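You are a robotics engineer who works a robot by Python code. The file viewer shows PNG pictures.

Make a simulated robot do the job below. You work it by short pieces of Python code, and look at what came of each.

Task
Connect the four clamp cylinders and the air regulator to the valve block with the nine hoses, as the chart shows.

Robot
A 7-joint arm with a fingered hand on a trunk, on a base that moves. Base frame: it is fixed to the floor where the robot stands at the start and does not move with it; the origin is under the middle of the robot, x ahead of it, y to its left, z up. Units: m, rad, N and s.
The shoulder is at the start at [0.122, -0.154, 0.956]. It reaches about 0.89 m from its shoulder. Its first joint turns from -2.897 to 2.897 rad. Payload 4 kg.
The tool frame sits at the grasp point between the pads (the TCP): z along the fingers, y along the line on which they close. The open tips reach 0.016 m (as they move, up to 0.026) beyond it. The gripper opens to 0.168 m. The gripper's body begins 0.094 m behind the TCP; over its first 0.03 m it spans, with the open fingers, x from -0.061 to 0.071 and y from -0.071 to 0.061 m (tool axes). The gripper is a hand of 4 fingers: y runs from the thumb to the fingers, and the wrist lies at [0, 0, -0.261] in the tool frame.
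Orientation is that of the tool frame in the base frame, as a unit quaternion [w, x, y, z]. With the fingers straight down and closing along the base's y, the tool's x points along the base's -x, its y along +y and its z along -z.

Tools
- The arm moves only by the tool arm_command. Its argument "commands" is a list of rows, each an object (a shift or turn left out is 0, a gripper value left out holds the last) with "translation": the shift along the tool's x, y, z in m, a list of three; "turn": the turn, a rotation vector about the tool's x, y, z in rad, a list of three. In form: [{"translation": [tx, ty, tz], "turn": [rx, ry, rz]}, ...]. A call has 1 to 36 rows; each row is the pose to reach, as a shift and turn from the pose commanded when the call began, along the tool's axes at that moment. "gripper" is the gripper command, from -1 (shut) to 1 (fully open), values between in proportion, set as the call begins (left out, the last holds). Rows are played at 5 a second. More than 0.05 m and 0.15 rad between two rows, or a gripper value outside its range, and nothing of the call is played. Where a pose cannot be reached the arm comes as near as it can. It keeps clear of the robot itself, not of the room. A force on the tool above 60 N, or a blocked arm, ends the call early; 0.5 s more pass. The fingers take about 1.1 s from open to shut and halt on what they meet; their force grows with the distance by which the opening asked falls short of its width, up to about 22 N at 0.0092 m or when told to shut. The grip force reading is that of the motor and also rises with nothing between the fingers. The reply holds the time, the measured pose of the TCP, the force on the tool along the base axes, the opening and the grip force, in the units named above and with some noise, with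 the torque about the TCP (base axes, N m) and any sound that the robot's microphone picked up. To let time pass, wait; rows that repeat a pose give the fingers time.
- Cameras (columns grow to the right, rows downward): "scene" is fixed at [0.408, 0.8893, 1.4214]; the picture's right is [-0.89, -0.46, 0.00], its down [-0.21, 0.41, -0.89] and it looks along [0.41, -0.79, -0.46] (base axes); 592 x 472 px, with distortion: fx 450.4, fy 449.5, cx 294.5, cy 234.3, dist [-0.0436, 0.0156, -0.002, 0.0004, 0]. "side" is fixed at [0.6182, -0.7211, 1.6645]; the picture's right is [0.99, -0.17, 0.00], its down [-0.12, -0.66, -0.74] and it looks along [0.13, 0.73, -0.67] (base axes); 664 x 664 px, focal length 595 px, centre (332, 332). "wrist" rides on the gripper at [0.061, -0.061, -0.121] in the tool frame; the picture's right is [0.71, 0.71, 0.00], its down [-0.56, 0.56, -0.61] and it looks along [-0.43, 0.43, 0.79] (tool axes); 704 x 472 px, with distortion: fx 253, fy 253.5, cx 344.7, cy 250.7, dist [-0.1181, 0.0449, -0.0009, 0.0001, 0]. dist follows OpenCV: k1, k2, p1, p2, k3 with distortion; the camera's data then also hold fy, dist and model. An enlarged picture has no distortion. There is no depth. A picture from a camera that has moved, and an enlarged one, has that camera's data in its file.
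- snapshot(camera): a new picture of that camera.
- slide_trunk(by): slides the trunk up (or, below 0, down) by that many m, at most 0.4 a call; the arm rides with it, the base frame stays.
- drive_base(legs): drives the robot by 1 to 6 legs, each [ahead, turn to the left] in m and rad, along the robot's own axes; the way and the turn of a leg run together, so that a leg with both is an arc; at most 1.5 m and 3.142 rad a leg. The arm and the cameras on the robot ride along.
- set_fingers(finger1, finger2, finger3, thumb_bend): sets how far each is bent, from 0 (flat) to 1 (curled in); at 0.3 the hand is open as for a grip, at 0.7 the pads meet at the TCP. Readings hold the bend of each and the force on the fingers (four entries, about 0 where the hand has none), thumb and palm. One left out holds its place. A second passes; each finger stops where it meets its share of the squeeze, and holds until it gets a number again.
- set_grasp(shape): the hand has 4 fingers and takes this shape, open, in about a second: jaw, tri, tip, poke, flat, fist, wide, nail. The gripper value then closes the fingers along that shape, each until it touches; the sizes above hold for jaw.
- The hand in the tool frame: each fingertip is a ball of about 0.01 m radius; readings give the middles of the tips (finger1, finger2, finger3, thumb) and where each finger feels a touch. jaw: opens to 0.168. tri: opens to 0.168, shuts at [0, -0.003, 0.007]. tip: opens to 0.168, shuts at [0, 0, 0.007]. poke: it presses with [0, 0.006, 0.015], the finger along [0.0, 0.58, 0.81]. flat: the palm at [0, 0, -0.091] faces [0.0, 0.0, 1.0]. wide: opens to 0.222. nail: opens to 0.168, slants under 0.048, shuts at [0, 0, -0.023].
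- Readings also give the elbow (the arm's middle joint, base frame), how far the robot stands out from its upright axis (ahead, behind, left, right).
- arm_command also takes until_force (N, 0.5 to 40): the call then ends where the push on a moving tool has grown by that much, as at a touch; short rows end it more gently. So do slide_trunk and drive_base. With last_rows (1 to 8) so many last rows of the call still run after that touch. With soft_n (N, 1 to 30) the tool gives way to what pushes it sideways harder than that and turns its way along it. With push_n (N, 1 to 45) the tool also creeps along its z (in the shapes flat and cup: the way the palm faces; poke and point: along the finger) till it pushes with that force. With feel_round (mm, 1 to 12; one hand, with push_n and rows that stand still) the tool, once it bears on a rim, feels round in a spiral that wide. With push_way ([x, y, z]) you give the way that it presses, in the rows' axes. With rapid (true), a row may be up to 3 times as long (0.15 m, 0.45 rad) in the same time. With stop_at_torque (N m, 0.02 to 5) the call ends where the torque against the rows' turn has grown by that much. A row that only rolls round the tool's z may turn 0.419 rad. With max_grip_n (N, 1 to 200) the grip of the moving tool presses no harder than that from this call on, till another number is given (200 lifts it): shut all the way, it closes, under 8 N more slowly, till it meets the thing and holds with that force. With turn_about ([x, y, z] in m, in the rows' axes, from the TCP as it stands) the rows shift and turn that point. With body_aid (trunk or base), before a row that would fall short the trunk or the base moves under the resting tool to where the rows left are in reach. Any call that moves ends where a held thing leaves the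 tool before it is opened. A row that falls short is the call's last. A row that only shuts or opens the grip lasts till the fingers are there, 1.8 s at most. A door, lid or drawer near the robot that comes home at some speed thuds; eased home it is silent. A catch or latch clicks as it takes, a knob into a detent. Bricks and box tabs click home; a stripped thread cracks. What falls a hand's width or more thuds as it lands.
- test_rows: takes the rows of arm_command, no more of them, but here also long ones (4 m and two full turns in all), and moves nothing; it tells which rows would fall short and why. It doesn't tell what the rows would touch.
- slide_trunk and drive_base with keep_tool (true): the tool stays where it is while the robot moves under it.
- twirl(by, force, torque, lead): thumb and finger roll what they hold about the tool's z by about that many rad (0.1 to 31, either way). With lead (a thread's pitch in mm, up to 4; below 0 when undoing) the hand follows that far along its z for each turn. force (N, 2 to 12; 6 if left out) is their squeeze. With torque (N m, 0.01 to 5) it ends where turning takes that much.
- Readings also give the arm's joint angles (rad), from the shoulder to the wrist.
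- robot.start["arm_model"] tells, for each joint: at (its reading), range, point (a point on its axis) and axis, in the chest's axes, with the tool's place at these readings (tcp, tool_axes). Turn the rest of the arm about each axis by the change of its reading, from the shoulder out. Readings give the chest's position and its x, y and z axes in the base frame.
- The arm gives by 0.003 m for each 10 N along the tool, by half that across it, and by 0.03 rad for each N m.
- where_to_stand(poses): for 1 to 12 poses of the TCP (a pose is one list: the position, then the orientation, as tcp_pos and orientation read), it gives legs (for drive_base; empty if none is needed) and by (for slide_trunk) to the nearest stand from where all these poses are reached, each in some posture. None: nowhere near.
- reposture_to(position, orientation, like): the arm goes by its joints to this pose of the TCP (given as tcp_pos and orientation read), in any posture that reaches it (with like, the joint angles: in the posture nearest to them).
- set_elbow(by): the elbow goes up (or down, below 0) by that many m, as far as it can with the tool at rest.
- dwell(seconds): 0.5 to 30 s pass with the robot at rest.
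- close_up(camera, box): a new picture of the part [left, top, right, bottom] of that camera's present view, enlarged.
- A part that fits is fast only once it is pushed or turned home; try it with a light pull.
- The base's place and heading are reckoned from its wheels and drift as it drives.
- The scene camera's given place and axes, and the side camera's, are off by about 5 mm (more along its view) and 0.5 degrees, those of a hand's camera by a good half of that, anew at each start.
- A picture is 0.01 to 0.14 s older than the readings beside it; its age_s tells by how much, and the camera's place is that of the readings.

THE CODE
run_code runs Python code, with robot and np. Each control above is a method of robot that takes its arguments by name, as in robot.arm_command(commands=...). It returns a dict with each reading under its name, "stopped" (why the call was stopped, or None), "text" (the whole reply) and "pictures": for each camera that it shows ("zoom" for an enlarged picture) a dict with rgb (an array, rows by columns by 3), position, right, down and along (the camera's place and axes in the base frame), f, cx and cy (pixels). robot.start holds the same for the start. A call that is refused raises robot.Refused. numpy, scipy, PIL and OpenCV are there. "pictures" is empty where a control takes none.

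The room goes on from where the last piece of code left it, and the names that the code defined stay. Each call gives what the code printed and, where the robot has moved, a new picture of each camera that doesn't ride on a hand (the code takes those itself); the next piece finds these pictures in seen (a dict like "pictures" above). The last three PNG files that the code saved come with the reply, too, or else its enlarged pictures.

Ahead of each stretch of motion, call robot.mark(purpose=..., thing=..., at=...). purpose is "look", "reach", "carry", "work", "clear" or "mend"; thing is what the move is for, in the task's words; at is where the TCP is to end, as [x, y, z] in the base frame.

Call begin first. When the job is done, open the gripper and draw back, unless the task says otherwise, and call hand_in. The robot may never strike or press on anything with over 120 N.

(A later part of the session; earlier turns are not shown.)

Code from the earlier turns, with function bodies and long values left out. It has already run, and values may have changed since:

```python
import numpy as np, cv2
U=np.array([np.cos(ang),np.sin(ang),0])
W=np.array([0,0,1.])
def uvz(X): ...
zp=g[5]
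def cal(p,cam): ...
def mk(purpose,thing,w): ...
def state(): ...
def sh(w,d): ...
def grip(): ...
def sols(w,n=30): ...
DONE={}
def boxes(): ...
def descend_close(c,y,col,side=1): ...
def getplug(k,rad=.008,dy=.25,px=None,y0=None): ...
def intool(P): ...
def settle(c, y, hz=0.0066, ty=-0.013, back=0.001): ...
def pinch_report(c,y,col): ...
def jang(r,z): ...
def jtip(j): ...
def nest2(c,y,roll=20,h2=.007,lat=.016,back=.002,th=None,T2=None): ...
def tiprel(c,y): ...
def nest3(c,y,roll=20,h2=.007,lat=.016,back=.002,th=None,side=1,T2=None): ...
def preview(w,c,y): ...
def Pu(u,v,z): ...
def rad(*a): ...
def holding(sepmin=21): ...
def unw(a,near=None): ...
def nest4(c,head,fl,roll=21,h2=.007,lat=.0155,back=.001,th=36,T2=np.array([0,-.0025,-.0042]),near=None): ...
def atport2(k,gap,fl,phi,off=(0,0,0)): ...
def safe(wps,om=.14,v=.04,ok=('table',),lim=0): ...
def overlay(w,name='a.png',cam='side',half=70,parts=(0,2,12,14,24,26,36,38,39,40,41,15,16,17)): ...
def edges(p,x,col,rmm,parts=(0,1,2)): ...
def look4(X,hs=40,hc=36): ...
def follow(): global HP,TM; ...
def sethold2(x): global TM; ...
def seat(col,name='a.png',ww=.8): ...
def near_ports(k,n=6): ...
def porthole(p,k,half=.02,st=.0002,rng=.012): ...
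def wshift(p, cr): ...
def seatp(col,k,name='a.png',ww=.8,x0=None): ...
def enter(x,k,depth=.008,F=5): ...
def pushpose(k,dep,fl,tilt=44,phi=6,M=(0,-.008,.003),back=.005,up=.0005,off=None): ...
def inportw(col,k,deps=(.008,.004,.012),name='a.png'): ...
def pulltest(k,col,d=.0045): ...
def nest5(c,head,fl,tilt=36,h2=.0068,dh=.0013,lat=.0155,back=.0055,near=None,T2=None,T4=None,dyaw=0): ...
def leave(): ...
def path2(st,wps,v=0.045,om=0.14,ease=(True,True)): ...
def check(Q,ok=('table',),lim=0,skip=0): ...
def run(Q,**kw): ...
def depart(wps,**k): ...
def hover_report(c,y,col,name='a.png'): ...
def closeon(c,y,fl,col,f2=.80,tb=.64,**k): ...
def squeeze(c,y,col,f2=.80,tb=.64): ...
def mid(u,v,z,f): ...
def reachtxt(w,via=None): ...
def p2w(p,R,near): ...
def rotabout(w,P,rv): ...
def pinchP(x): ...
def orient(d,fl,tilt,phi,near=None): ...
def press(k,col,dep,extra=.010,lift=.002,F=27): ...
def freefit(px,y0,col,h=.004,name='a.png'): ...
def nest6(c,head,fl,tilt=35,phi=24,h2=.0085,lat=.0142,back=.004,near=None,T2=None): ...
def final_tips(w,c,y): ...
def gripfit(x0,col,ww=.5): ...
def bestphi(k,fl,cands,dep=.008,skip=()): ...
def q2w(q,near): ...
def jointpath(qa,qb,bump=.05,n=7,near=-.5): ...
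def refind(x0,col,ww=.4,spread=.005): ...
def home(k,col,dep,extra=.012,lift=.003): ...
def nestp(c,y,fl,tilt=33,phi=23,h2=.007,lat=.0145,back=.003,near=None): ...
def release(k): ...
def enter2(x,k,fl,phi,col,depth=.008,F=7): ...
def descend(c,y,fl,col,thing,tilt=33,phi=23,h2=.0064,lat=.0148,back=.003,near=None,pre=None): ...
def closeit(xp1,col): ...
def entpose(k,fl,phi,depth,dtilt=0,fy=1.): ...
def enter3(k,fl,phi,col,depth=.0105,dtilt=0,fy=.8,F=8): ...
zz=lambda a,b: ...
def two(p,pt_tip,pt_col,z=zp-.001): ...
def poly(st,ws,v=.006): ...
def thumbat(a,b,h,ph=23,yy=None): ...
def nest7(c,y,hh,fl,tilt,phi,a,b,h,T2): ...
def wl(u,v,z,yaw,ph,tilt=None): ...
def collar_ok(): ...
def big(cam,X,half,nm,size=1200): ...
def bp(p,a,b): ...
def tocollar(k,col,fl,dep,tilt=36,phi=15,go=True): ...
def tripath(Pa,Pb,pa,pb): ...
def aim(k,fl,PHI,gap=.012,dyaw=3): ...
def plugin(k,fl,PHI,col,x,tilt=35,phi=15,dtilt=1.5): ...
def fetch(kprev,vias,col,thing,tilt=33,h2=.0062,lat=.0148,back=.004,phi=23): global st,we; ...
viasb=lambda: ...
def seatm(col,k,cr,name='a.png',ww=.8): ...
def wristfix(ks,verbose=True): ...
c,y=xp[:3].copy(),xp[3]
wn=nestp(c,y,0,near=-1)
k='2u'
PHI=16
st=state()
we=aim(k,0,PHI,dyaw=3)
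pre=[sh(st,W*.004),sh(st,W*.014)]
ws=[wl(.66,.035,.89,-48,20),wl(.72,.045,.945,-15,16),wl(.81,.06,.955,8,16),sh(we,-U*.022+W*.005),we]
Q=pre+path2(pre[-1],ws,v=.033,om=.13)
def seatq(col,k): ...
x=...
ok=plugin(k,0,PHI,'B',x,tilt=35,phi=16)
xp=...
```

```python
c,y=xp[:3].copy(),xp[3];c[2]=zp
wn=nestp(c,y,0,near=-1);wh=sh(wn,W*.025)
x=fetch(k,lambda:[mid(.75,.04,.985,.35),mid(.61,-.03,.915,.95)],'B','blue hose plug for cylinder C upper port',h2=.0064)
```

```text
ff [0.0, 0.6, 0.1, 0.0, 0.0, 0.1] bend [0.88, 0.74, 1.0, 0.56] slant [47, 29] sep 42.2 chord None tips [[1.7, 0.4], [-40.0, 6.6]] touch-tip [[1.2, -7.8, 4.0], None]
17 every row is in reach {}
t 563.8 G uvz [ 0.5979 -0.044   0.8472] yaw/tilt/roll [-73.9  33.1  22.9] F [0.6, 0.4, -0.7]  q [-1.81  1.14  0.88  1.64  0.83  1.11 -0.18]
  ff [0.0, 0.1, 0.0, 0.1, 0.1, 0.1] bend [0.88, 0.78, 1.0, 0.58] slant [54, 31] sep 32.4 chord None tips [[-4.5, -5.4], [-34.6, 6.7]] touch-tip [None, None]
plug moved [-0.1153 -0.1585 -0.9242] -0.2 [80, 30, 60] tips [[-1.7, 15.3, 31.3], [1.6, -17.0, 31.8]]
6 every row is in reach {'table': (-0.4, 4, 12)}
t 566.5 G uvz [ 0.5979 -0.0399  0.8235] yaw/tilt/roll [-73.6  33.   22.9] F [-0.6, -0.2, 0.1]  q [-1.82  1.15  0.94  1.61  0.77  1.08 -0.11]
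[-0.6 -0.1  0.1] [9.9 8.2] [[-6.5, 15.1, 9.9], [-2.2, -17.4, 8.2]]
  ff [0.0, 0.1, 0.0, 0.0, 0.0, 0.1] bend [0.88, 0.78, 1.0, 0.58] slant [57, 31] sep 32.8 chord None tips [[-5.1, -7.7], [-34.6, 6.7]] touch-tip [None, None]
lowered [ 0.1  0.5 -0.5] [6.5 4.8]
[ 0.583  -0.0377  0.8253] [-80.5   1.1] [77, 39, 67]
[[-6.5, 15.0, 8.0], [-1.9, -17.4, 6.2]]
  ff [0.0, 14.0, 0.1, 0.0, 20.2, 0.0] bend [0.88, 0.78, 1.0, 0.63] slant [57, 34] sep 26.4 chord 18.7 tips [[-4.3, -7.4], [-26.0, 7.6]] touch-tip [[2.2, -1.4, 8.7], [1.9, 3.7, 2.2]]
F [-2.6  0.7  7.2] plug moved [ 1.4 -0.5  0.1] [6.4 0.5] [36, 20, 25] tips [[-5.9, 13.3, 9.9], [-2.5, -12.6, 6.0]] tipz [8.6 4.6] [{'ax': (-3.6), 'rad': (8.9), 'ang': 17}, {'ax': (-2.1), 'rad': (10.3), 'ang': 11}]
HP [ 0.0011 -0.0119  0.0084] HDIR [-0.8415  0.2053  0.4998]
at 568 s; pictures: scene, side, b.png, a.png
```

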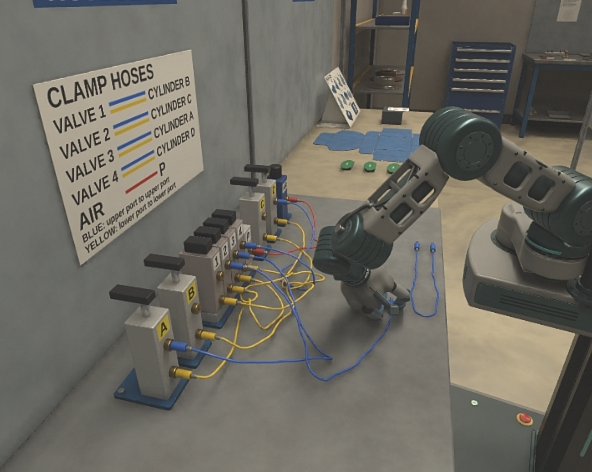

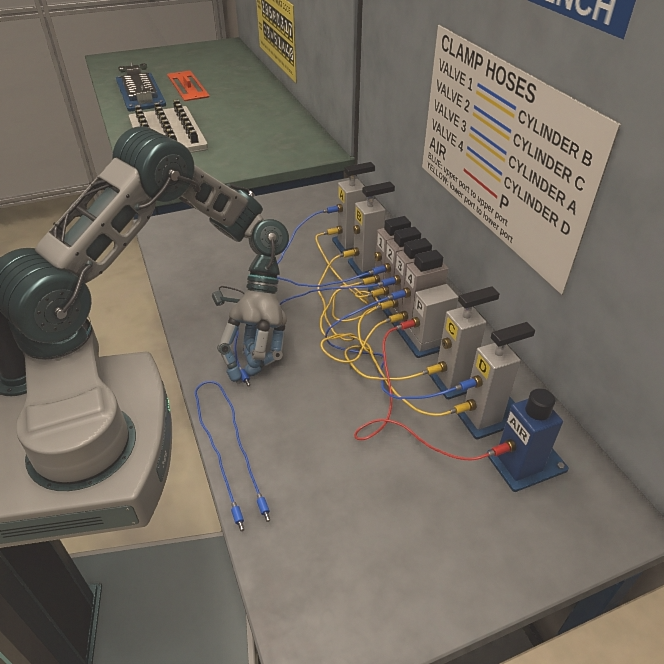

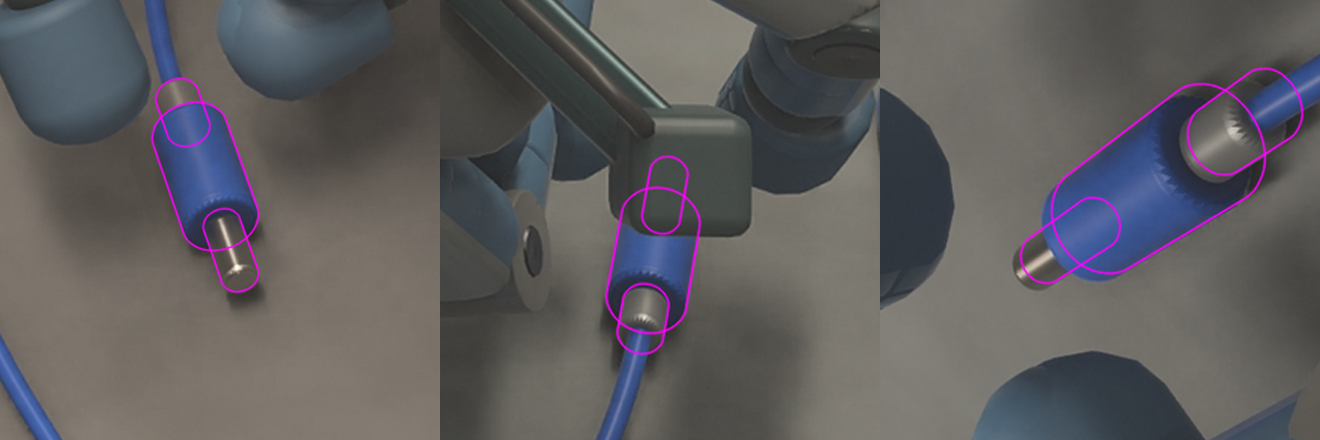

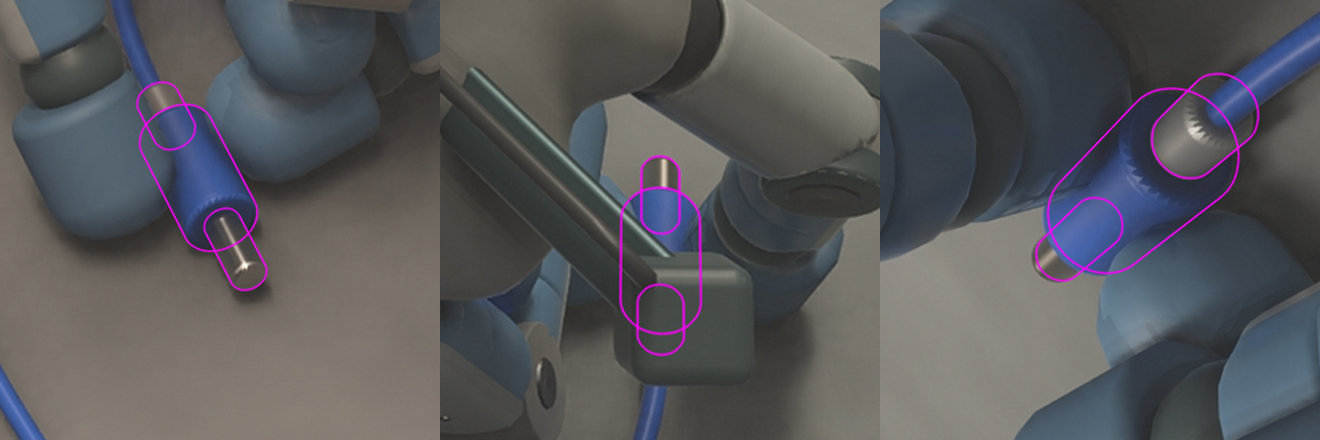

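```python
k='Cu';PHI=15;bestphi(k,0,[15])
st=state();we=aim(k,0,PHI,dyaw=5)
pre=[sh(st,W*.004),sh(st,W*.014)]
ws=[wl(.61,-.055,.88,-70,20),wl(.69,-.14,.935,-40,15),wl(.80,-.19,.952,3,15),sh(we,-U*.022+W*.005),we]
Q=pre+path2(pre[-1],ws,v=.033,om=.13)
if check(Q,skip=2):
    mk('carry','blue hose plug to cylinder C upper port',we)
    run(Q);grip()
    if holding(): ps,x=seatq('B',k)
```

```text
15 [ 8.  32.5] {}
18 every row is in reach {}
t 572.5 G uvz [ 0.8811 -0.1862  0.93  ] yaw/tilt/roll [12.6 32.1 15.2] F [1.0, 0.4, 1.1]  q [-1.41  1.36  0.49  1.84  0.17  0.22 -1.76]
  ff [0.1, 14.9, 0.0, 0.1, 13.2, 0.1] bend [0.88, 0.76, 1.0, 0.63] slant [53, 37] sep 25.2 chord 13.6 tips [[0.0, -4.6], [-22.9, 6.0]] touch-tip [[1.4, -2.4, 9.4], [-0.2, 7.0, 0.5]]
ports ['Cu'] resid [0.] hand error uvz [-0.4  0.2 -0.7] deg [0.   0.01 0.  ]
[46, 27, 62] depth/left/up [-11.7  -0.5  -0.5] yaw/pitch [-2.8  3.1]
at 572 s; pictures: scene, side, a.png
```

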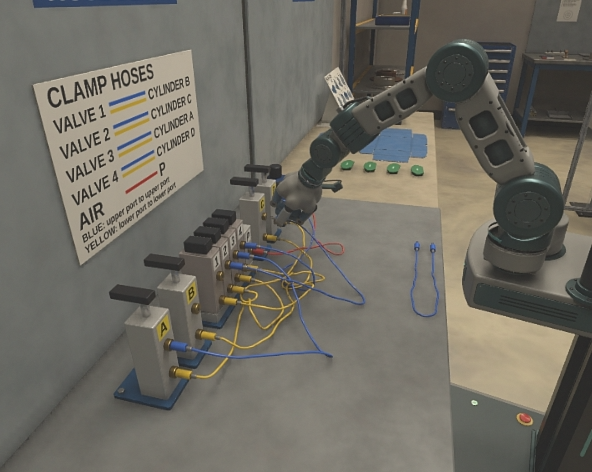

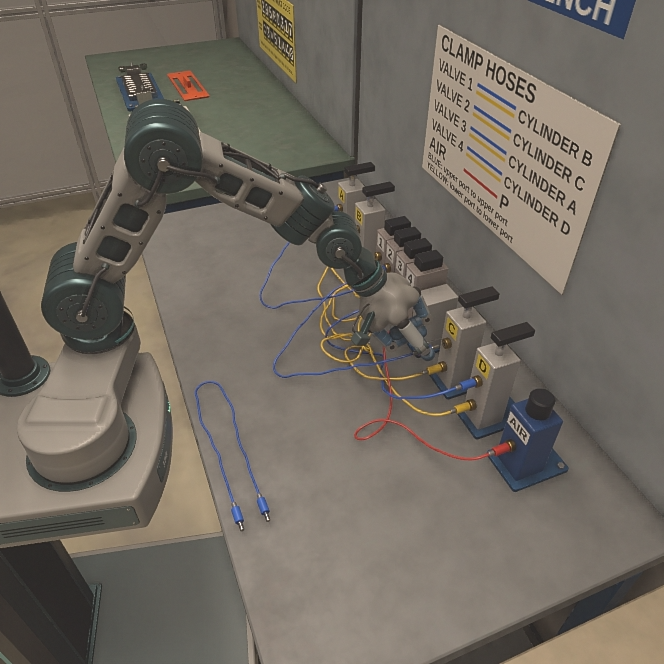

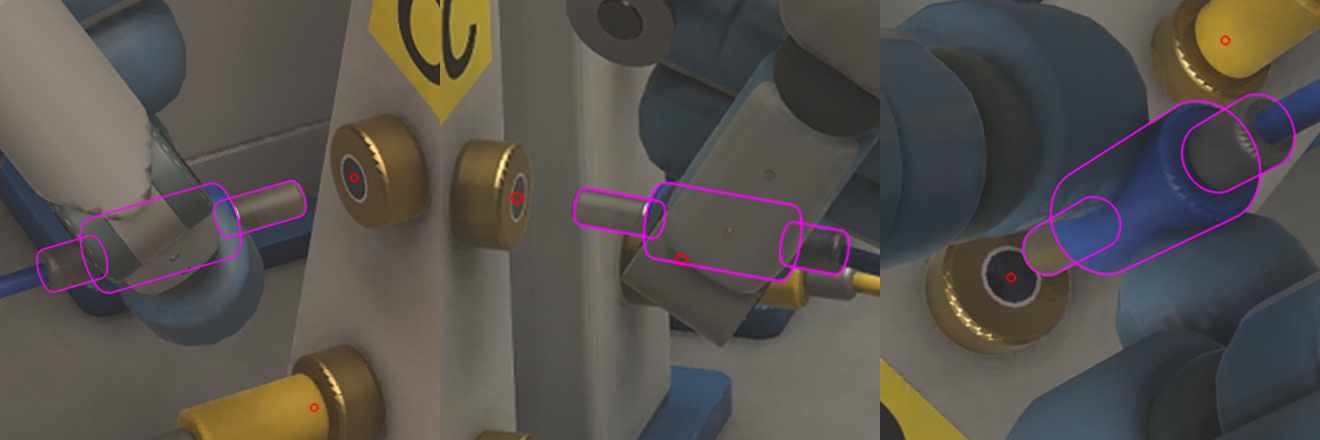

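```python
ok=plugin(k,0,PHI,'B',x,tilt=35,phi=15)
if ok:
    pS=cal(robot.snapshot(camera='side')['pictures']['side'],'side')
    xp=freefit((264,507),-78,'B',0.0,'c.png')
    c,y=xp[:3].copy(),xp[3];c[2]=zp
    wn=nestp(c,y,0,near=-1);wh=sh(wn,W*.025)
    S=sols(wn,40);print(S[np.argsort(S[:,0])][::5].round(2))
    st=state();we=wh
    viasb=lambda:[mid(.75,-.23,.975,.35),mid(.57,-.32,.91,.95)]
    check(depart(viasb()+[wh])+[wn],skip=2)
```

```text
7 every row is in reach {'C': (7.2, 6, 26)}
t 574.3 G uvz [ 0.9017 -0.1862  0.9308] yaw/tilt/roll [14.8 30.5 14.7] F [-4.8, -1.2, 0.3]  q [-1.4   1.36  0.56  1.72  0.14  0.3  -1.82]
  ff [0.0, 15.8, 0.0, 0.1, 14.2, 0.0] bend [0.88, 0.76, 1.0, 0.63] slant [53, 37] sep 25.2 chord 12.7 tips [[0.0, -4.6], [-22.9, 6.0]] touch-tip [[2.5, -3.4, 9.7], [-0.2, 7.1, 1.3]]
[-4.9 -0.2  0.3]
ports [] resid [] hand error uvz [0. 0. 0.] deg [0. 0. 0.]
[27, 17, 50] depth/left/up [ 8.4 -0.2  0. ] yaw/pitch [-0.3  2.3]
end clearance {}
  ff [0.0, 2.4, 0.1, 0.1, 0.0, 0.1] bend [0.88, 0.74, 1.0, 0.6] slant [45, 33] sep 31.9 chord None tips [[1.0, 2.1], [-30.5, 6.9]] touch-tip [[0.7, -6.3, 4.8], None]
ports [] resid [] hand error uvz [0. 0. 0.] deg [0. 0. 0.]
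[11, 12, 74] depth/left/up [ 8.4 -0.5 -0.8] yaw/pitch [3.1 0.7]
5 every row is in reach {}
t 576.9 G uvz [ 0.885  -0.1868  0.9255] yaw/tilt/roll [14.1 35.6 15. ] F [0.7, 0.5, 0.5]  q [-1.47  1.45  0.52  1.84  0.12  0.12 -1.78]
[0.8 0.3 0.5] pose error [-0.6 -2.3 -0.5] [[-19.0, 13.3, -1.3], [-19.0, -20.0, 1.0]]
  ff [0.0, 14.6, 0.1, 0.1, 16.4, 0.0] bend [0.88, 0.75, 1.0, 0.67] slant [48, 34] sep 21.7 chord 11.1 tips [[0.5, -0.5], [-19.0, 9.1]] touch-tip [[-0.9, -3.8, 5.4], [-3.3, 5.7, 0.0]]
[-1.6 -1.2  0.5]
ports [] resid [] hand error uvz [0. 0. 0.] deg [0. 0. 0.]
[33, 10, 13] depth/left/up [ 7.9  3.6 -4.2] yaw/pitch [ 8.  -5.1]
[[-22.2, 9.8, -0.1], [-19.1, -11.4, -3.5]]
t 580.1 G uvz [ 0.8914 -0.1881  0.9274] yaw/tilt/roll [13.3 34.4 15. ] F [-20.9, -5.1, 0.4]  q [-1.44  1.41  0.54  1.8   0.14  0.17 -1.77]
  >> ['heard: snap']
  ff [0.0, 12.5, 0.0, 0.0, 18.7, 0.0] bend [0.88, 0.75, 1.0, 0.66] slant [51, 33] sep 24.7 chord 13.7 tips [[0.0, -2.4], [-21.8, 9.1]] touch-tip [[-1.3, -3.8, 6.9], [-2.5, 5.4, 0.8]]
[-21.5  -0.7   0.4]
ports [] resid [] hand error uvz [0. 0. 0.] deg [0. 0. 0.]
[27, 12, 25] depth/left/up [14.8  2.5 -0.9] yaw/pitch [ 6.5 -1. ]
[[-20.5, 11.2, 3.4], [-17.2, -12.8, -1.3]]
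pull [ 3.6 -3.5 -0.5] [0.0, 11.8, 0.0, 0.1, 15.1, 0.0] None
ports [] resid [] hand error uvz [0. 0. 0.] deg [0. 0. 0.]
[28, 14, 26] depth/left/up [14.7  0.5  0.2] yaw/pitch [0.9 0.2]
DONE Cu 16
[ 0.5351 -0.3233  0.8256] [-77.7   0.2] [129, 50] over bench -1.2
[[-2.12  2.12  0.96  1.59  0.85  0.64 -0.73]
 [-1.14  1.21  0.65  2.35  0.69  0.26 -0.43]
 [-0.96  0.97  0.62  2.48  0.67  0.23 -0.33]
 [ 0.35 -1.17  0.55  2.54  0.35  0.66  0.47]
 [ 0.42 -1.25  0.56  2.5   0.34  0.7   0.48]
 [ 1.01 -1.87  0.71  2.09  0.43  0.95  0.36]
 [ 1.54 -2.33  0.91  1.67  0.69  1.1   0.03]]
18 every row is in reach {'table': (-4.4, 17, 12)}
at 581 s; pictures: scene, side, a.png, c.png
```

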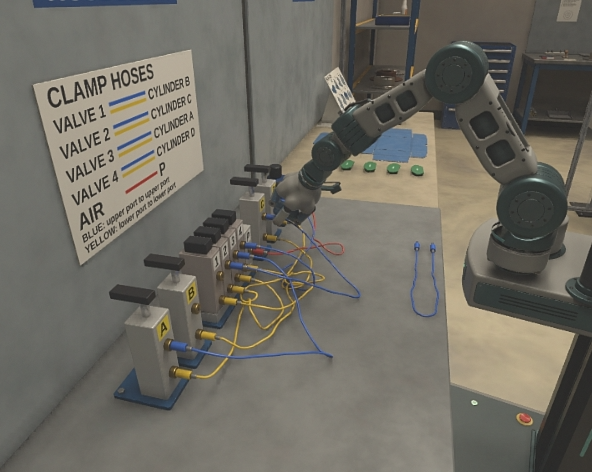

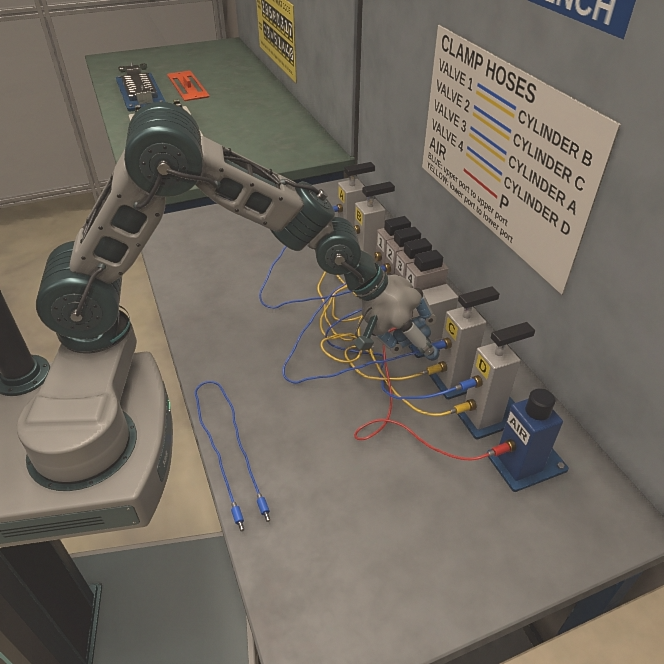

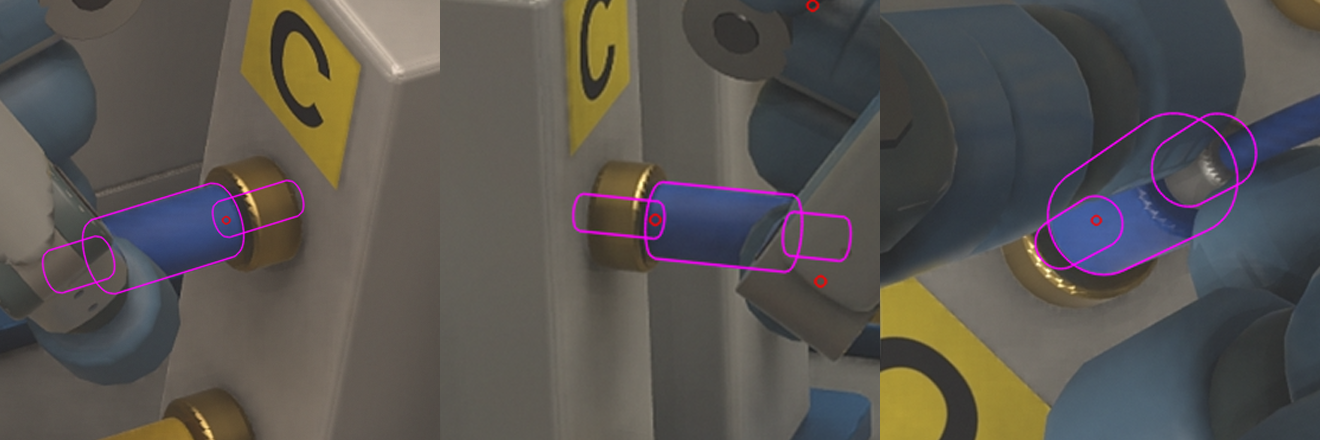

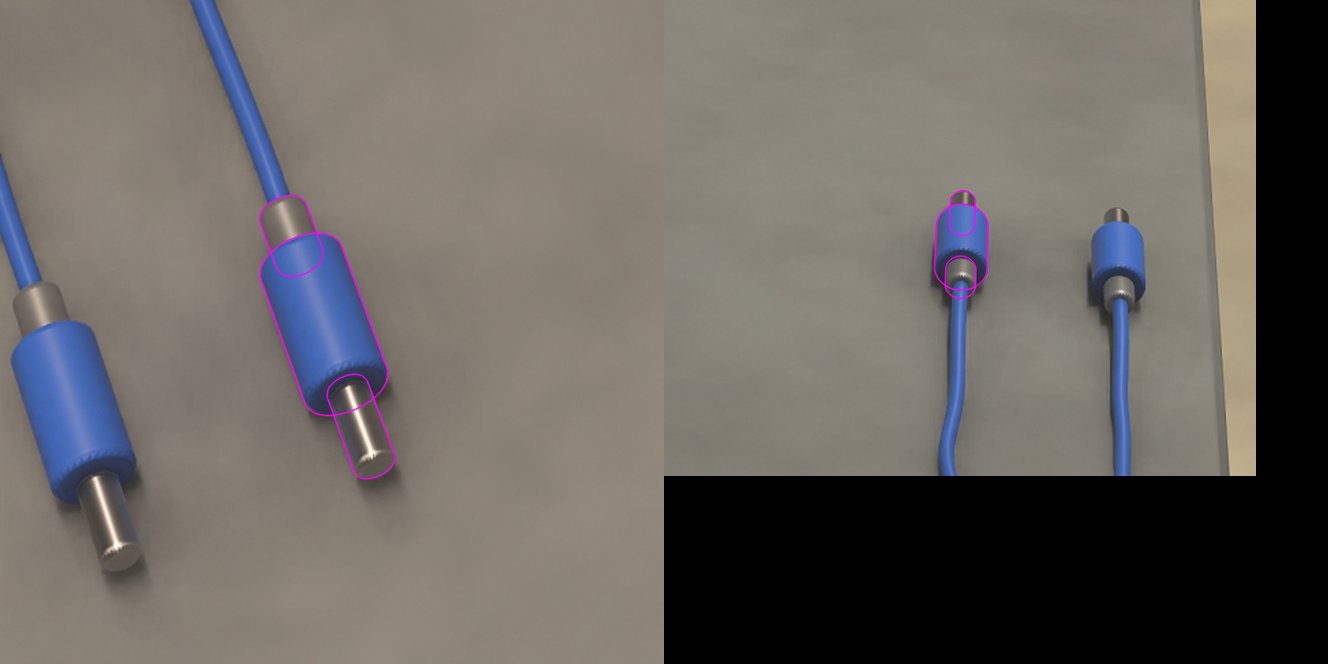

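```python
import inspect
print(DONE, k)
print(uvz(c), np.degrees(y), viasb)
```

```text
{'4l': 'Y2b', 'Dl': 'Y2a', '3l': 'Y4a', 'Al': 'Y4b', '2l': 'Y', '1l': 'Y', 'Cl': 'Y', 'Bl': 'Y', 'P': 'R', 'AIR': 'R', 'Du': 'B', '4u': 'B', 'Au': 'B', '3u': 'B', '2u': 'B', 'Cu': 'B'} Cu
[ 0.5351 -0.3233  0.8267] -77.73124257653679 <function <lambda> at 0x7fb53e7b2fc0>
at 581 s; pictures: none, as the robot has not moved
```

```python
from PIL import Image
s=robot.snapshot(camera='side')['pictures']['side']
Image.fromarray(s['rgb']).resize((1328,1328),Image.LANCZOS).save('a.png')
print([uvz(w[:3]).round(3) for w in viasb()], uvz(wh[:3]))
```

```text
[array([ 0.75 , -0.23 ,  0.975]), array([ 0.57, -0.32,  0.91])] [ 0.5498 -0.3274  0.8477]
at 581 s; pictures: a.png
```

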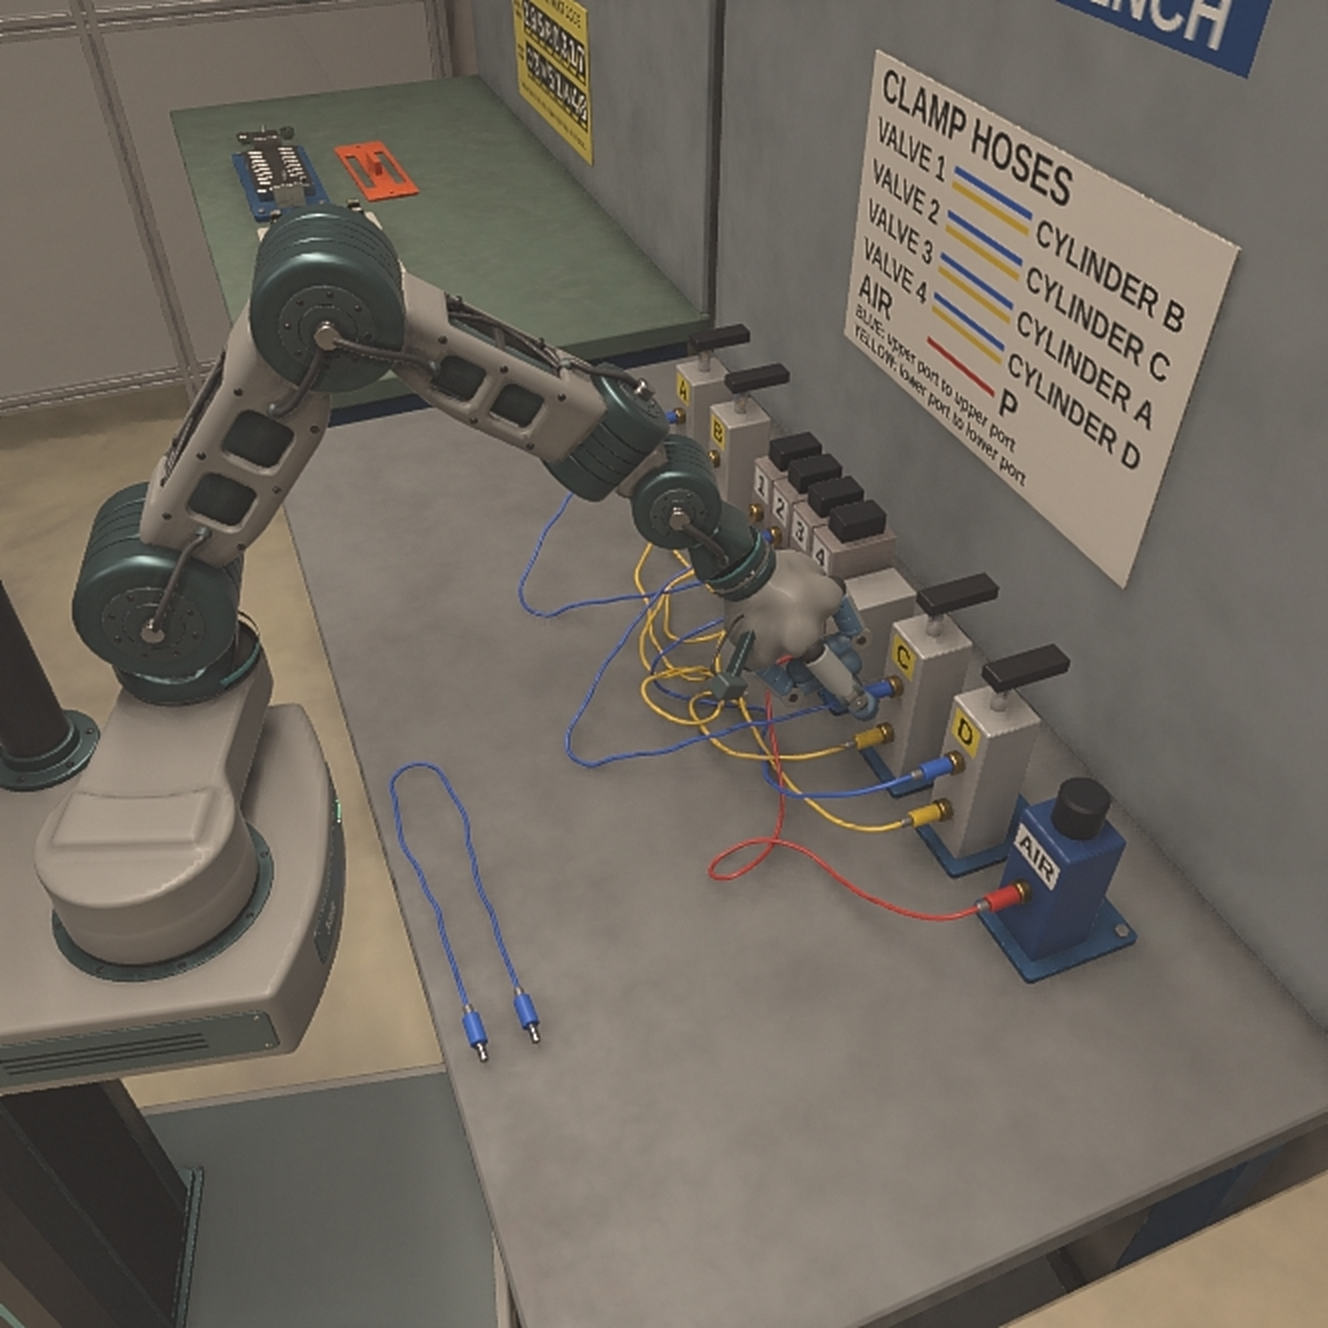

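```python
x=fetch(k,viasb,'B','blue hose plug for cylinder B upper port',h2=.0064)
print(x)
```

```text
ff [0.0, 0.0, 0.0, 0.0, 0.0, 0.1] bend [0.88, 0.74, 1.0, 0.56] slant [46, 27] sep 42.5 chord None tips [[1.7, 1.0], [-40.2, 8.2]] touch-tip [None, None]
17 every row is in reach {}
t 586.3 G uvz [ 0.5499 -0.329   0.8468] yaw/tilt/roll [-71.2  33.   23.1] F [-0.2, -0.2, 0.0]  q [-1.51  1.61  0.66  2.09  0.75  0.44 -0.64]
  >> ['time: 586.3', 'tcp_pos: [0.6076, -0.2036, 0.8522]', 'orientation: [0.115, 0.593, 0.731, -0.318]', 'ft_force: [-0.2, -0.2, 0.0]', 'moment: [-0.03, 0.03, -0.02]', 'grip_width: 0.0389', 'finger_force: 0.0', 'shape: fingers', 'bend: [0.88, 0.74, 1.0, 0.57]', 'finger forces: [0.0, 0.0, 0.0, 0.0, 0.0, 0.1]', 'fingertips: [[-0.0168, 0.0004, -0.0256], [-0.0002, 0.0017, 0.001], [0.0229, -0.0006, -0.0553], [-0.0004, -0.0387, 0.0066]]', 'joint angles: [-1.511, 1.609, 0.661, 2.091, 0.754, 0.44, -0.635]', 'elbow: [0.5348, 0.0187, 1.2875]', 'trunk travel left (down, up): [-0.588, 0.002]', 'robot x, y, heading: [0.2749, -0.1259, -0.014]', 'stands out: [0.441, 0.258, 0.267, 0.267]', 'chest position: [0.2732, -0.1248, 1.1007]', 'chest axes: [[0.9999, -0.0154, 0.0002], [0.0154, 0.9999, 0.0], [-0.0002, 0.0, 1.0]]']
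  ff [0.1, 0.0, 0.1, 0.1, 0.0, 0.0] bend [0.88, 0.78, 1.0, 0.57] slant [55, 31] sep 32.7 chord None tips [[-5.3, -5.9], [-35.5, 6.6]] touch-tip [None, None]
Traceback (most recent call last):
  File "code243", line 10, in fetch
    ps,x=hover_report(c,y,col,'b.png')
         ~~~~~~~~~~~~^^^^^^^^^^^^^^^^^
  File "code125", line 22, in hover_report
    ps=look4(c);x,n=fitheld(ps,np.r_[c,y,0],col,False,ww=.3);print('plug moved',uvz(x[:3]-c)*1e3,np.degrees(x[3]-y).round(1),n,'tips',tiprel(c,y));panel(ps,x,name);return ps,x
  File "code110", line 11, in look4
    ps=[czoom('side',X,hs),czoom('scene',X,hc),wz((u-95,v-64,u+95,v+64))];Cc,rr=handspheres()
        ~~~~~^^^^^^^^^^^^^
  File "code21", line 7, in czoom
    p=cal(s['pictures'][cam],cam);u,v=fproj(p,X);h,w=p['rgb'].shape[:2];hy=half*h/w
          ~^^^^^^^^^^^^
KeyError: 'pictures'
at 588 s; pictures: scene, side
```

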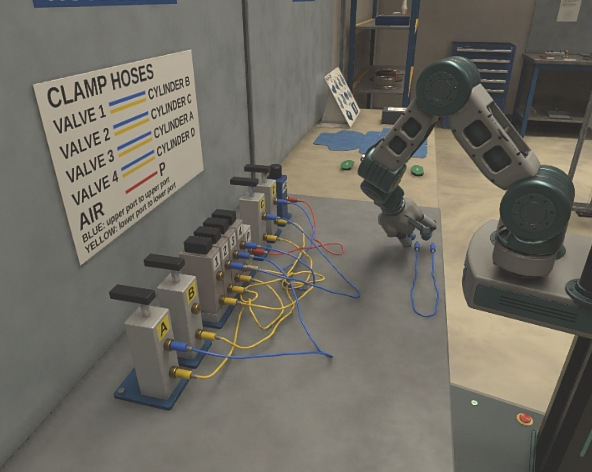

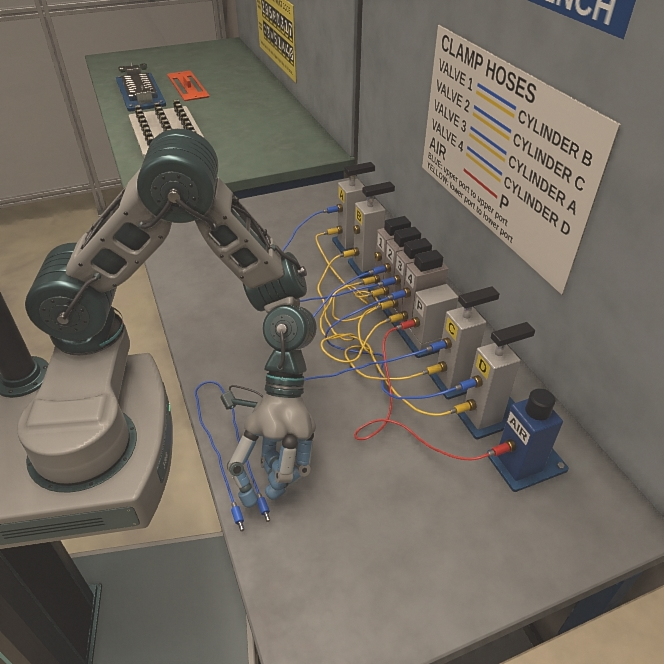

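```python
s=robot.start
ps,x=hover_report(c,y,'B','b.png')
```

```text
plug moved [ 0.0155 -0.0436 -1.098 ] 0.2 [108, 41, 53] tips [[-2.3, 14.4, 31.9], [1.6, -18.1, 32.5]]
at 588 s; pictures: b.png
```

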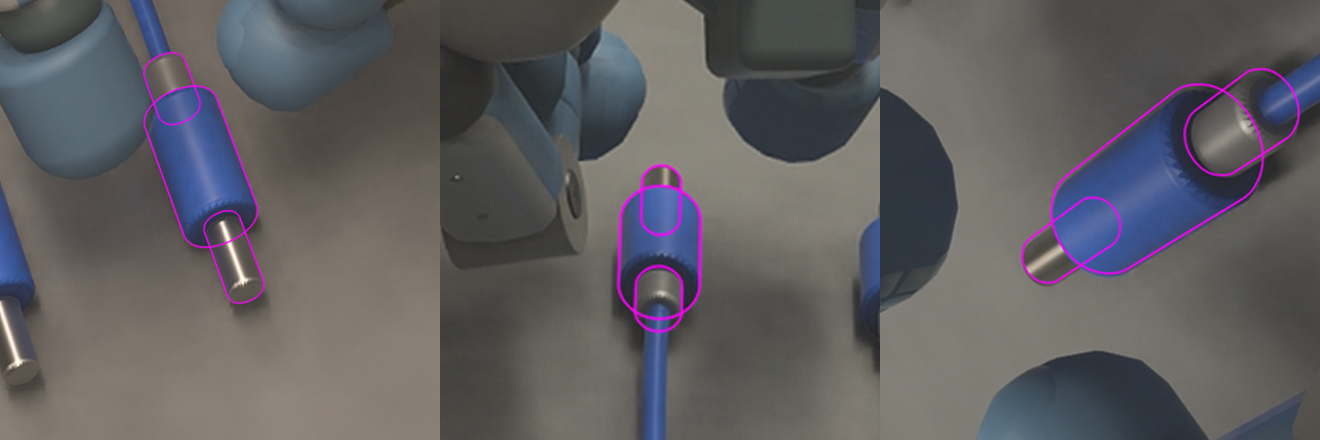

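```python
thing='blue hose plug for cylinder B upper port'
xp1=descend(c,y,0,'B',thing,tilt=33,phi=23,h2=.0064,lat=.0148,back=.004)
x=None if xp1 is None else closeit(xp1,'B')
print(x)
```

```text
6 every row is in reach {'table': (-0.3, 4, 12)}
t 589.2 G uvz [ 0.5512 -0.3266  0.8239] yaw/tilt/roll [-71.2  32.8  23.2] F [0.1, -0.4, 0.0]  q [-1.5   1.6   0.74  2.08  0.74  0.39 -0.58]
[ 0.  -0.4  0. ] [9.3 9.3] [[-5.3, 16.0, 9.3], [-0.5, -17.1, 9.3]]
  ff [0.0, 0.0, 0.0, 0.1, 0.0, 0.1] bend [0.88, 0.78, 1.0, 0.57] slant [56, 31] sep 33.4 chord None tips [[-5.0, -7.0], [-35.5, 6.6]] touch-tip [None, None]
lowered [ 1.  -0.6 -1.3] [3.4 3.2]
[ 0.5369 -0.3233  0.8254] [-77.5   0.2] [95, 30, 31]
[[-5.9, 13.4, 4.7], [-1.2, -17.6, 4.5]]
  ff [0.0, 12.2, 0.0, 0.0, 16.1, 0.1] bend [0.88, 0.78, 1.0, 0.63] slant [55, 32] sep 28.0 chord 20.4 tips [[-3.7, -6.2], [-27.5, 8.6]] touch-tip [[2.5, -1.9, 5.1], [3.3, 4.7, 1.2]]
F [-2.4  1.3  7.6] plug moved [ 0.9 -0.9  0.1] [ 7.  -0.1] [59, 21, 11] tips [[-3.2, 13.9, 7.9], [-1.5, -13.9, 4.6]] tipz [6.7 3.4] [{'ax': (-3.2), 'rad': (10.6), 'ang': 18}, {'ax': (-2.6), 'rad': (10.0), 'ang': 2}]
HP [ 0.0012 -0.013   0.0072] HDIR [-0.8373  0.2297  0.4962]
[ 0.5933 -0.2056  0.8256 -1.2302 -0.001 ]
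at 592 s; pictures: scene, side, a.png
```

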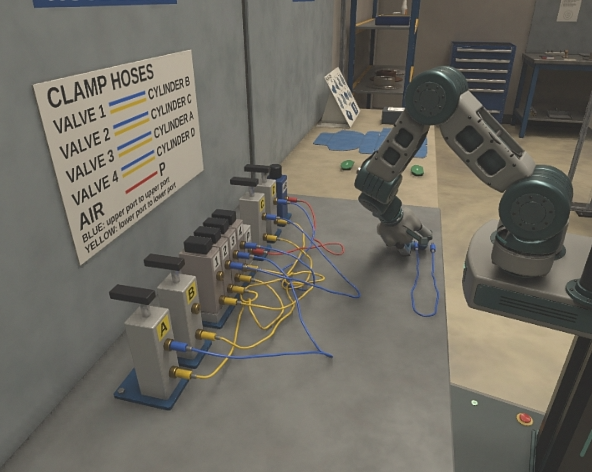

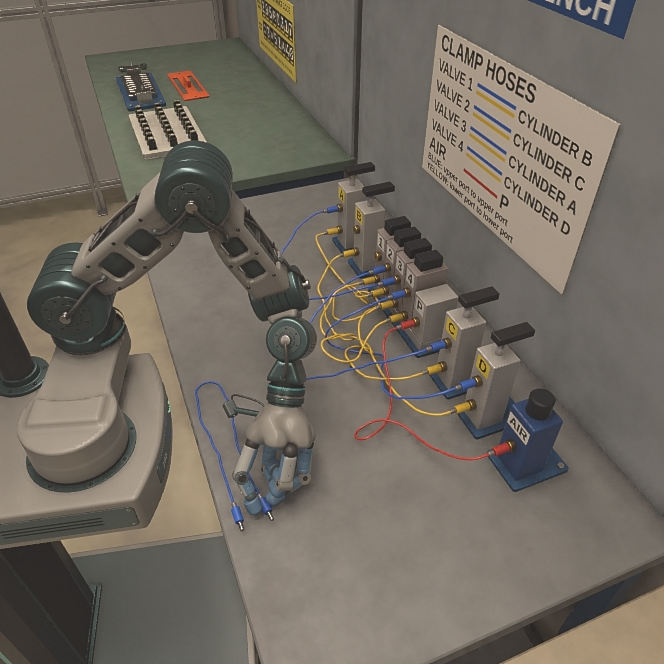

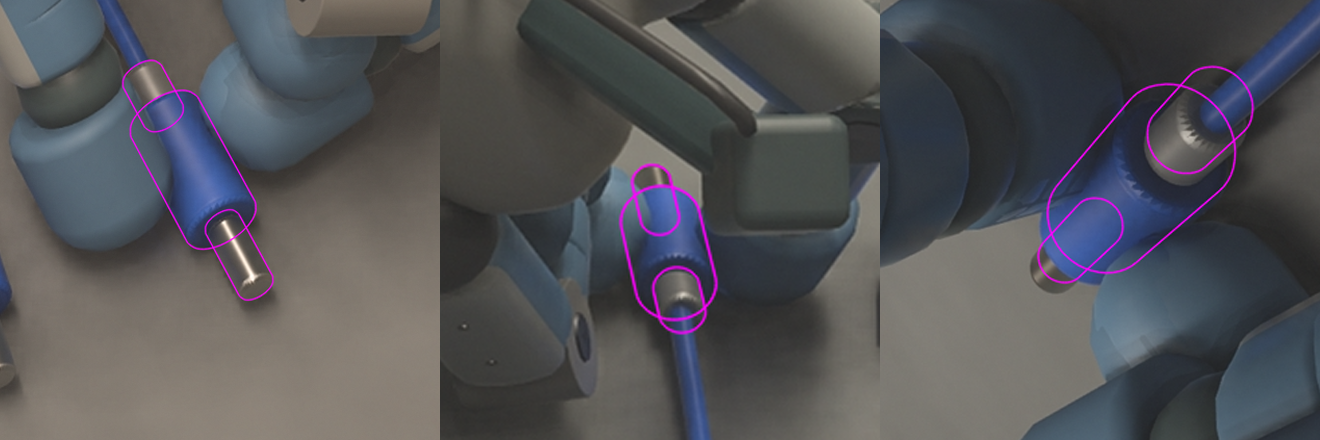

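```python
k='Bu';st=state()
for PHI in (8,10,13,16):
    we=aim(k,0,PHI,dyaw=4);pre=[sh(st,W*.004),sh(st,W*.014)]
    ws=[wl(.59,-.315,.88,-58,19),wl(.69,-.23,.935,-28,16),wl(.76,-.04,.96,-2,14),wl(.80,.19,.955,6,PHI),sh(we,-U*.022+W*.005),we]
    Q=pre+path2(pre[-1],ws,v=.033,om=.13);print(PHI,check(Q,skip=2),uvz(we[:3]),np.degrees(we[3:]).round(1))
```

```text
27 every row is in reach {}
8 True [0.8833 0.2158 0.9305] [ 6.9 32.   8.  -0.   0. ]
27 every row is in reach {}
10 True [0.8833 0.2158 0.9301] [ 7.9 32.3 10.  -0.  -0. ]
27 every row is in reach {}
13 True [0.8833 0.2158 0.9295] [ 9.5 32.6 13.  -0.  -0. ]
27 every row is in reach {}
16 True [0.8833 0.2157 0.929 ] [11.1 32.8 16.   0.   0. ]
at 592 s; pictures: scene, side
```

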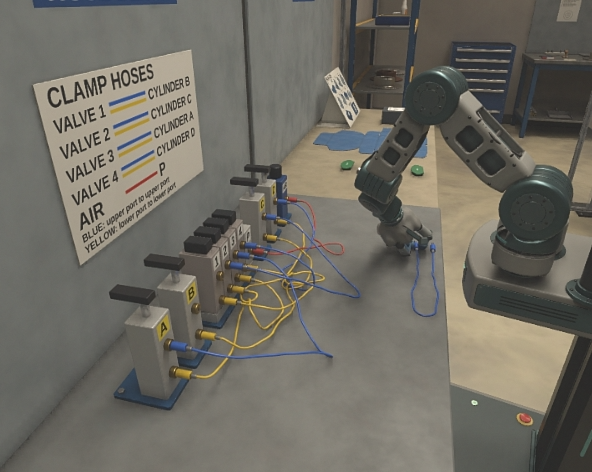

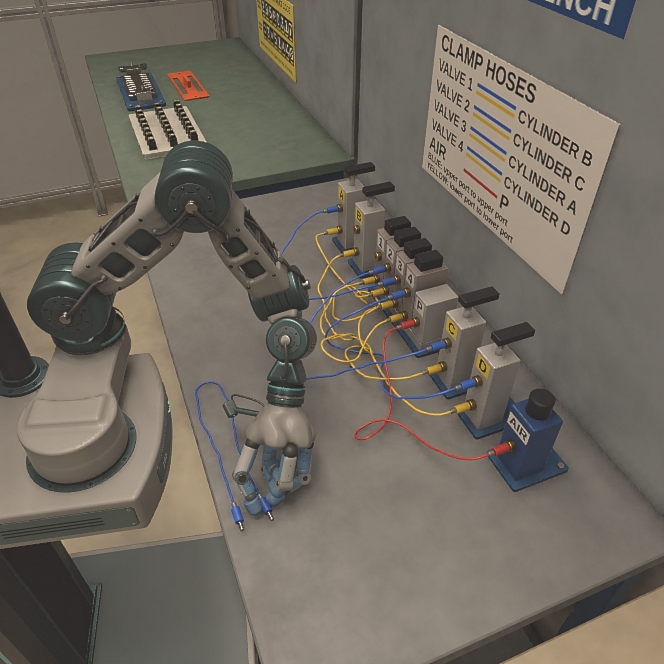

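```python
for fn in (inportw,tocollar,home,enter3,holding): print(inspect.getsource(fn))
bestphi('Bu',0,(8,10,13,16))
for PHI in (10,13,16):
    we=aim(k,0,PHI,dyaw=4)
    ws=[wl(.59,-.315,.88,-58,19),wl(.69,-.23,.935,-28,16),wl(.76,-.04,.96,-2,14),wl(.80,.19,.955,6,PHI),sh(we,-U*.022+W*.005),we]
    print(PHI,reachtxt(atport2(k,-.02,0,PHI),ws))
```

```text
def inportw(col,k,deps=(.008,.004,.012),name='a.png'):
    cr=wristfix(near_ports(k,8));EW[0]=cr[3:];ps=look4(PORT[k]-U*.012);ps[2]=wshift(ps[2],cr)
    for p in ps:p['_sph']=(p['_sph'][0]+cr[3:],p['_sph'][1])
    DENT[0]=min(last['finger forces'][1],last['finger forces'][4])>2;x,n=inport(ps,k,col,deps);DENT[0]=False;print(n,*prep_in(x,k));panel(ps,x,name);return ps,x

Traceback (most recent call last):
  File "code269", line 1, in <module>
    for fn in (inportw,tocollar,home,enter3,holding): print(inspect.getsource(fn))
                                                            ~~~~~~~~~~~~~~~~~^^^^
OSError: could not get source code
at 592 s; pictures: none, as the robot has not moved
```

```python
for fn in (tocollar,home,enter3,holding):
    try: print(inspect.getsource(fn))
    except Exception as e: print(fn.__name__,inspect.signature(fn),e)
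bestphi('Bu',0,(8,10,13,16))
for PHI in (10,13,16):
    we=aim(k,0,PHI,dyaw=4)
    ws=[wl(.59,-.315,.88,-58,19),wl(.69,-.23,.935,-28,16),wl(.76,-.04,.96,-2,14),wl(.80,.19,.955,6,PHI),sh(we,-U*.022+W*.005),we]
    print(PHI,reachtxt(atport2(k,-.02,0,PHI),ws))
```

```text
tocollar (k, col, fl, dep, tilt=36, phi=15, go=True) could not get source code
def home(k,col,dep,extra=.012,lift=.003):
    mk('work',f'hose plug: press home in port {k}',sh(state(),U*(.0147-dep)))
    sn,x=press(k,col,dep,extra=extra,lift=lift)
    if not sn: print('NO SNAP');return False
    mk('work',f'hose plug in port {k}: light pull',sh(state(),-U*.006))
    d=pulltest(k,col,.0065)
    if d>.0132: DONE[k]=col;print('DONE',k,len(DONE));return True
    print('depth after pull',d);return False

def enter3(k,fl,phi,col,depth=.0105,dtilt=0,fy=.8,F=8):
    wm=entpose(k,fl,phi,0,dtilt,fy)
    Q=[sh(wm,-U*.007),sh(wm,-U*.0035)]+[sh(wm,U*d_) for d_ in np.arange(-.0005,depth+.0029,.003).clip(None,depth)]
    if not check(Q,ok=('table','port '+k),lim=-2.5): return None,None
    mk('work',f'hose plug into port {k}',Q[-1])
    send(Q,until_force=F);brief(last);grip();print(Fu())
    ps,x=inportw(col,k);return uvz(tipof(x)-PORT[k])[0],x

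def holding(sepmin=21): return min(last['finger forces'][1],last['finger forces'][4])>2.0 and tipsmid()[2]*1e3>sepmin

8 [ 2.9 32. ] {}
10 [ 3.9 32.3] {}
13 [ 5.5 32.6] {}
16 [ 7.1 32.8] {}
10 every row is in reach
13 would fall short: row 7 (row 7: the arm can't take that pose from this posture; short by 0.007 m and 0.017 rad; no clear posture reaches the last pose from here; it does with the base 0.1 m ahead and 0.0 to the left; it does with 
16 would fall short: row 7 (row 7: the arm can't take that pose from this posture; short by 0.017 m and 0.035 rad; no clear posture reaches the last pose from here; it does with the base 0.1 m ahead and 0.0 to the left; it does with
at 592 s; pictures: scene, side
```

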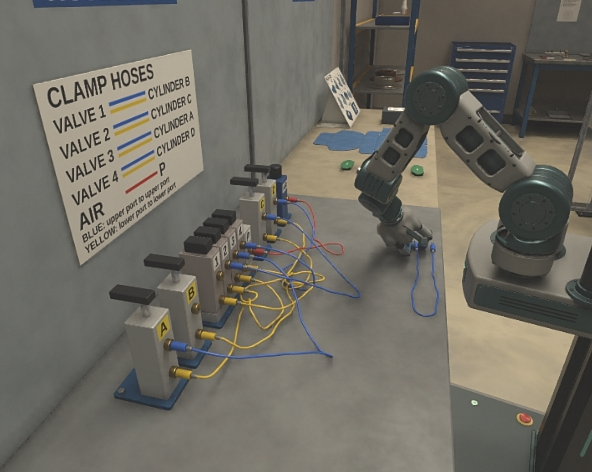

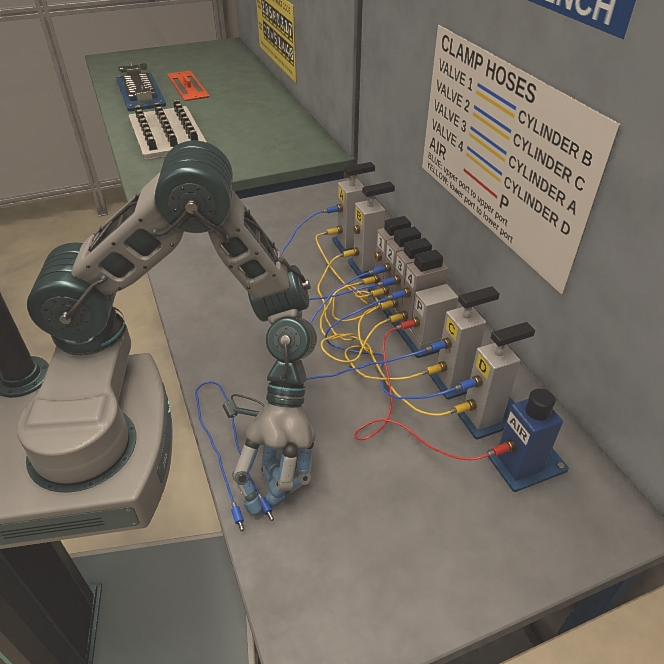

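```python
PHI=8;st=state();we=aim(k,0,PHI,dyaw=4);pre=[sh(st,W*.004),sh(st,W*.014)]
ws=[wl(.595,-.325,.875,-58,19),wl(.70,-.26,.925,-30,16),wl(.765,-.05,.96,-4,12),wl(.805,.19,.955,5,PHI),sh(we,-U*.022+W*.005),we]
Q=pre+path2(pre[-1],ws,v=.033,om=.13)
print(check(Q,skip=2),[tuple(uvz(q[:3]).round(2)) for q in Q])
n1=next(i for i,q in enumerate(Q) if uvz(q[:3])[1]>-.13)
mk('carry','blue hose plug to cylinder B upper port',we);run(Q[:n1+1]);grip();print(holding())
```

```text
27 every row is in reach {}
True [(np.float64(0.55), np.float64(-0.33), np.float64(0.83)), (np.float64(0.55), np.float64(-0.33), np.float64(0.84)), (np.float64(0.56), np.float64(-0.33), np.float64(0.84)), (np.float64(0.58), np.float64(-0.32), np.float64(0.86)), (np.float64(0.6), np.float64(-0.32), np.float64(0.87)), (np.float64(0.62), np.float64(-0.31), np.float64(0.89)), (np.float64(0.65), np.float64(-0.29), np.float64(0.9)), (np.float64(0.67), np.float64(-0.27), np.float64(0.91)), (np.float64(0.69), np.float64(-0.25), np.float64(0.92)), (np.float64(0.71), np.float64(-0.22), np.float64(0.93)), (np.float64(0.72), np.float64(-0.19), np.float64(0.94)), (np.float64(0.73), np.float64(-0.16), np.float64(0.94)), (np.float64(0.74), np.float64(-0.13), np.float64(0.95)), (np.float64(0.75), np.float64(-0.1), np.float64(0.95)), (np.float64(0.76), np.float64(-0.07), np.float64(0.95)), (np.float64(0.76), np.float64(-0.04), np.float64(0.96)), (np.float64(0.77), np.float64(-0.01), np.float64(0.96)), (np.float64(0.78), np.float64(0.03), np.float64(0.96)), (np.float64(0.78), np.float64(0.06), np.float64(0.96)), (np.float64(0.79), np.float64(0.09), np.float64(0.96)), (np.float64(0.8), np.float64(0.12), np.float64(0.96)), (np.float64(0.8), np.float64(0.15), np.float64(0.95)), (np.float64(0.82), np.float64(0.18), np.float64(0.95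)), (np.float64(0.84), np.float64(0.21), np.float64(0.94)), (np.float64(0.86), np.float64(0.21), np.float64(0.94)), (np.float64(0.88), np.float64(0.22), np.float64(0.93)), (np.float64(0.88), np.float64(0.22), np.float64(0.93))]
t 595.4 G uvz [ 0.7467 -0.1001  0.9503] yaw/tilt/roll [-11.2  33.6  12.4] F [-0.7, 0.4, -0.6]  q [-1.77  1.32  0.31  2.06  0.56  0.36 -1.18]
  ff [0.0, 14.3, 0.0, 0.0, 13.7, 0.0] bend [0.88, 0.76, 1.0, 0.62] slant [54, 37] sep 25.6 chord 12.4 tips [[-0.2, -5.0], [-23.5, 5.6]] touch-tip [[2.4, -3.7, 8.5], [1.0, 7.4, -0.1]]
True
at 596 s; pictures: scene, side
```

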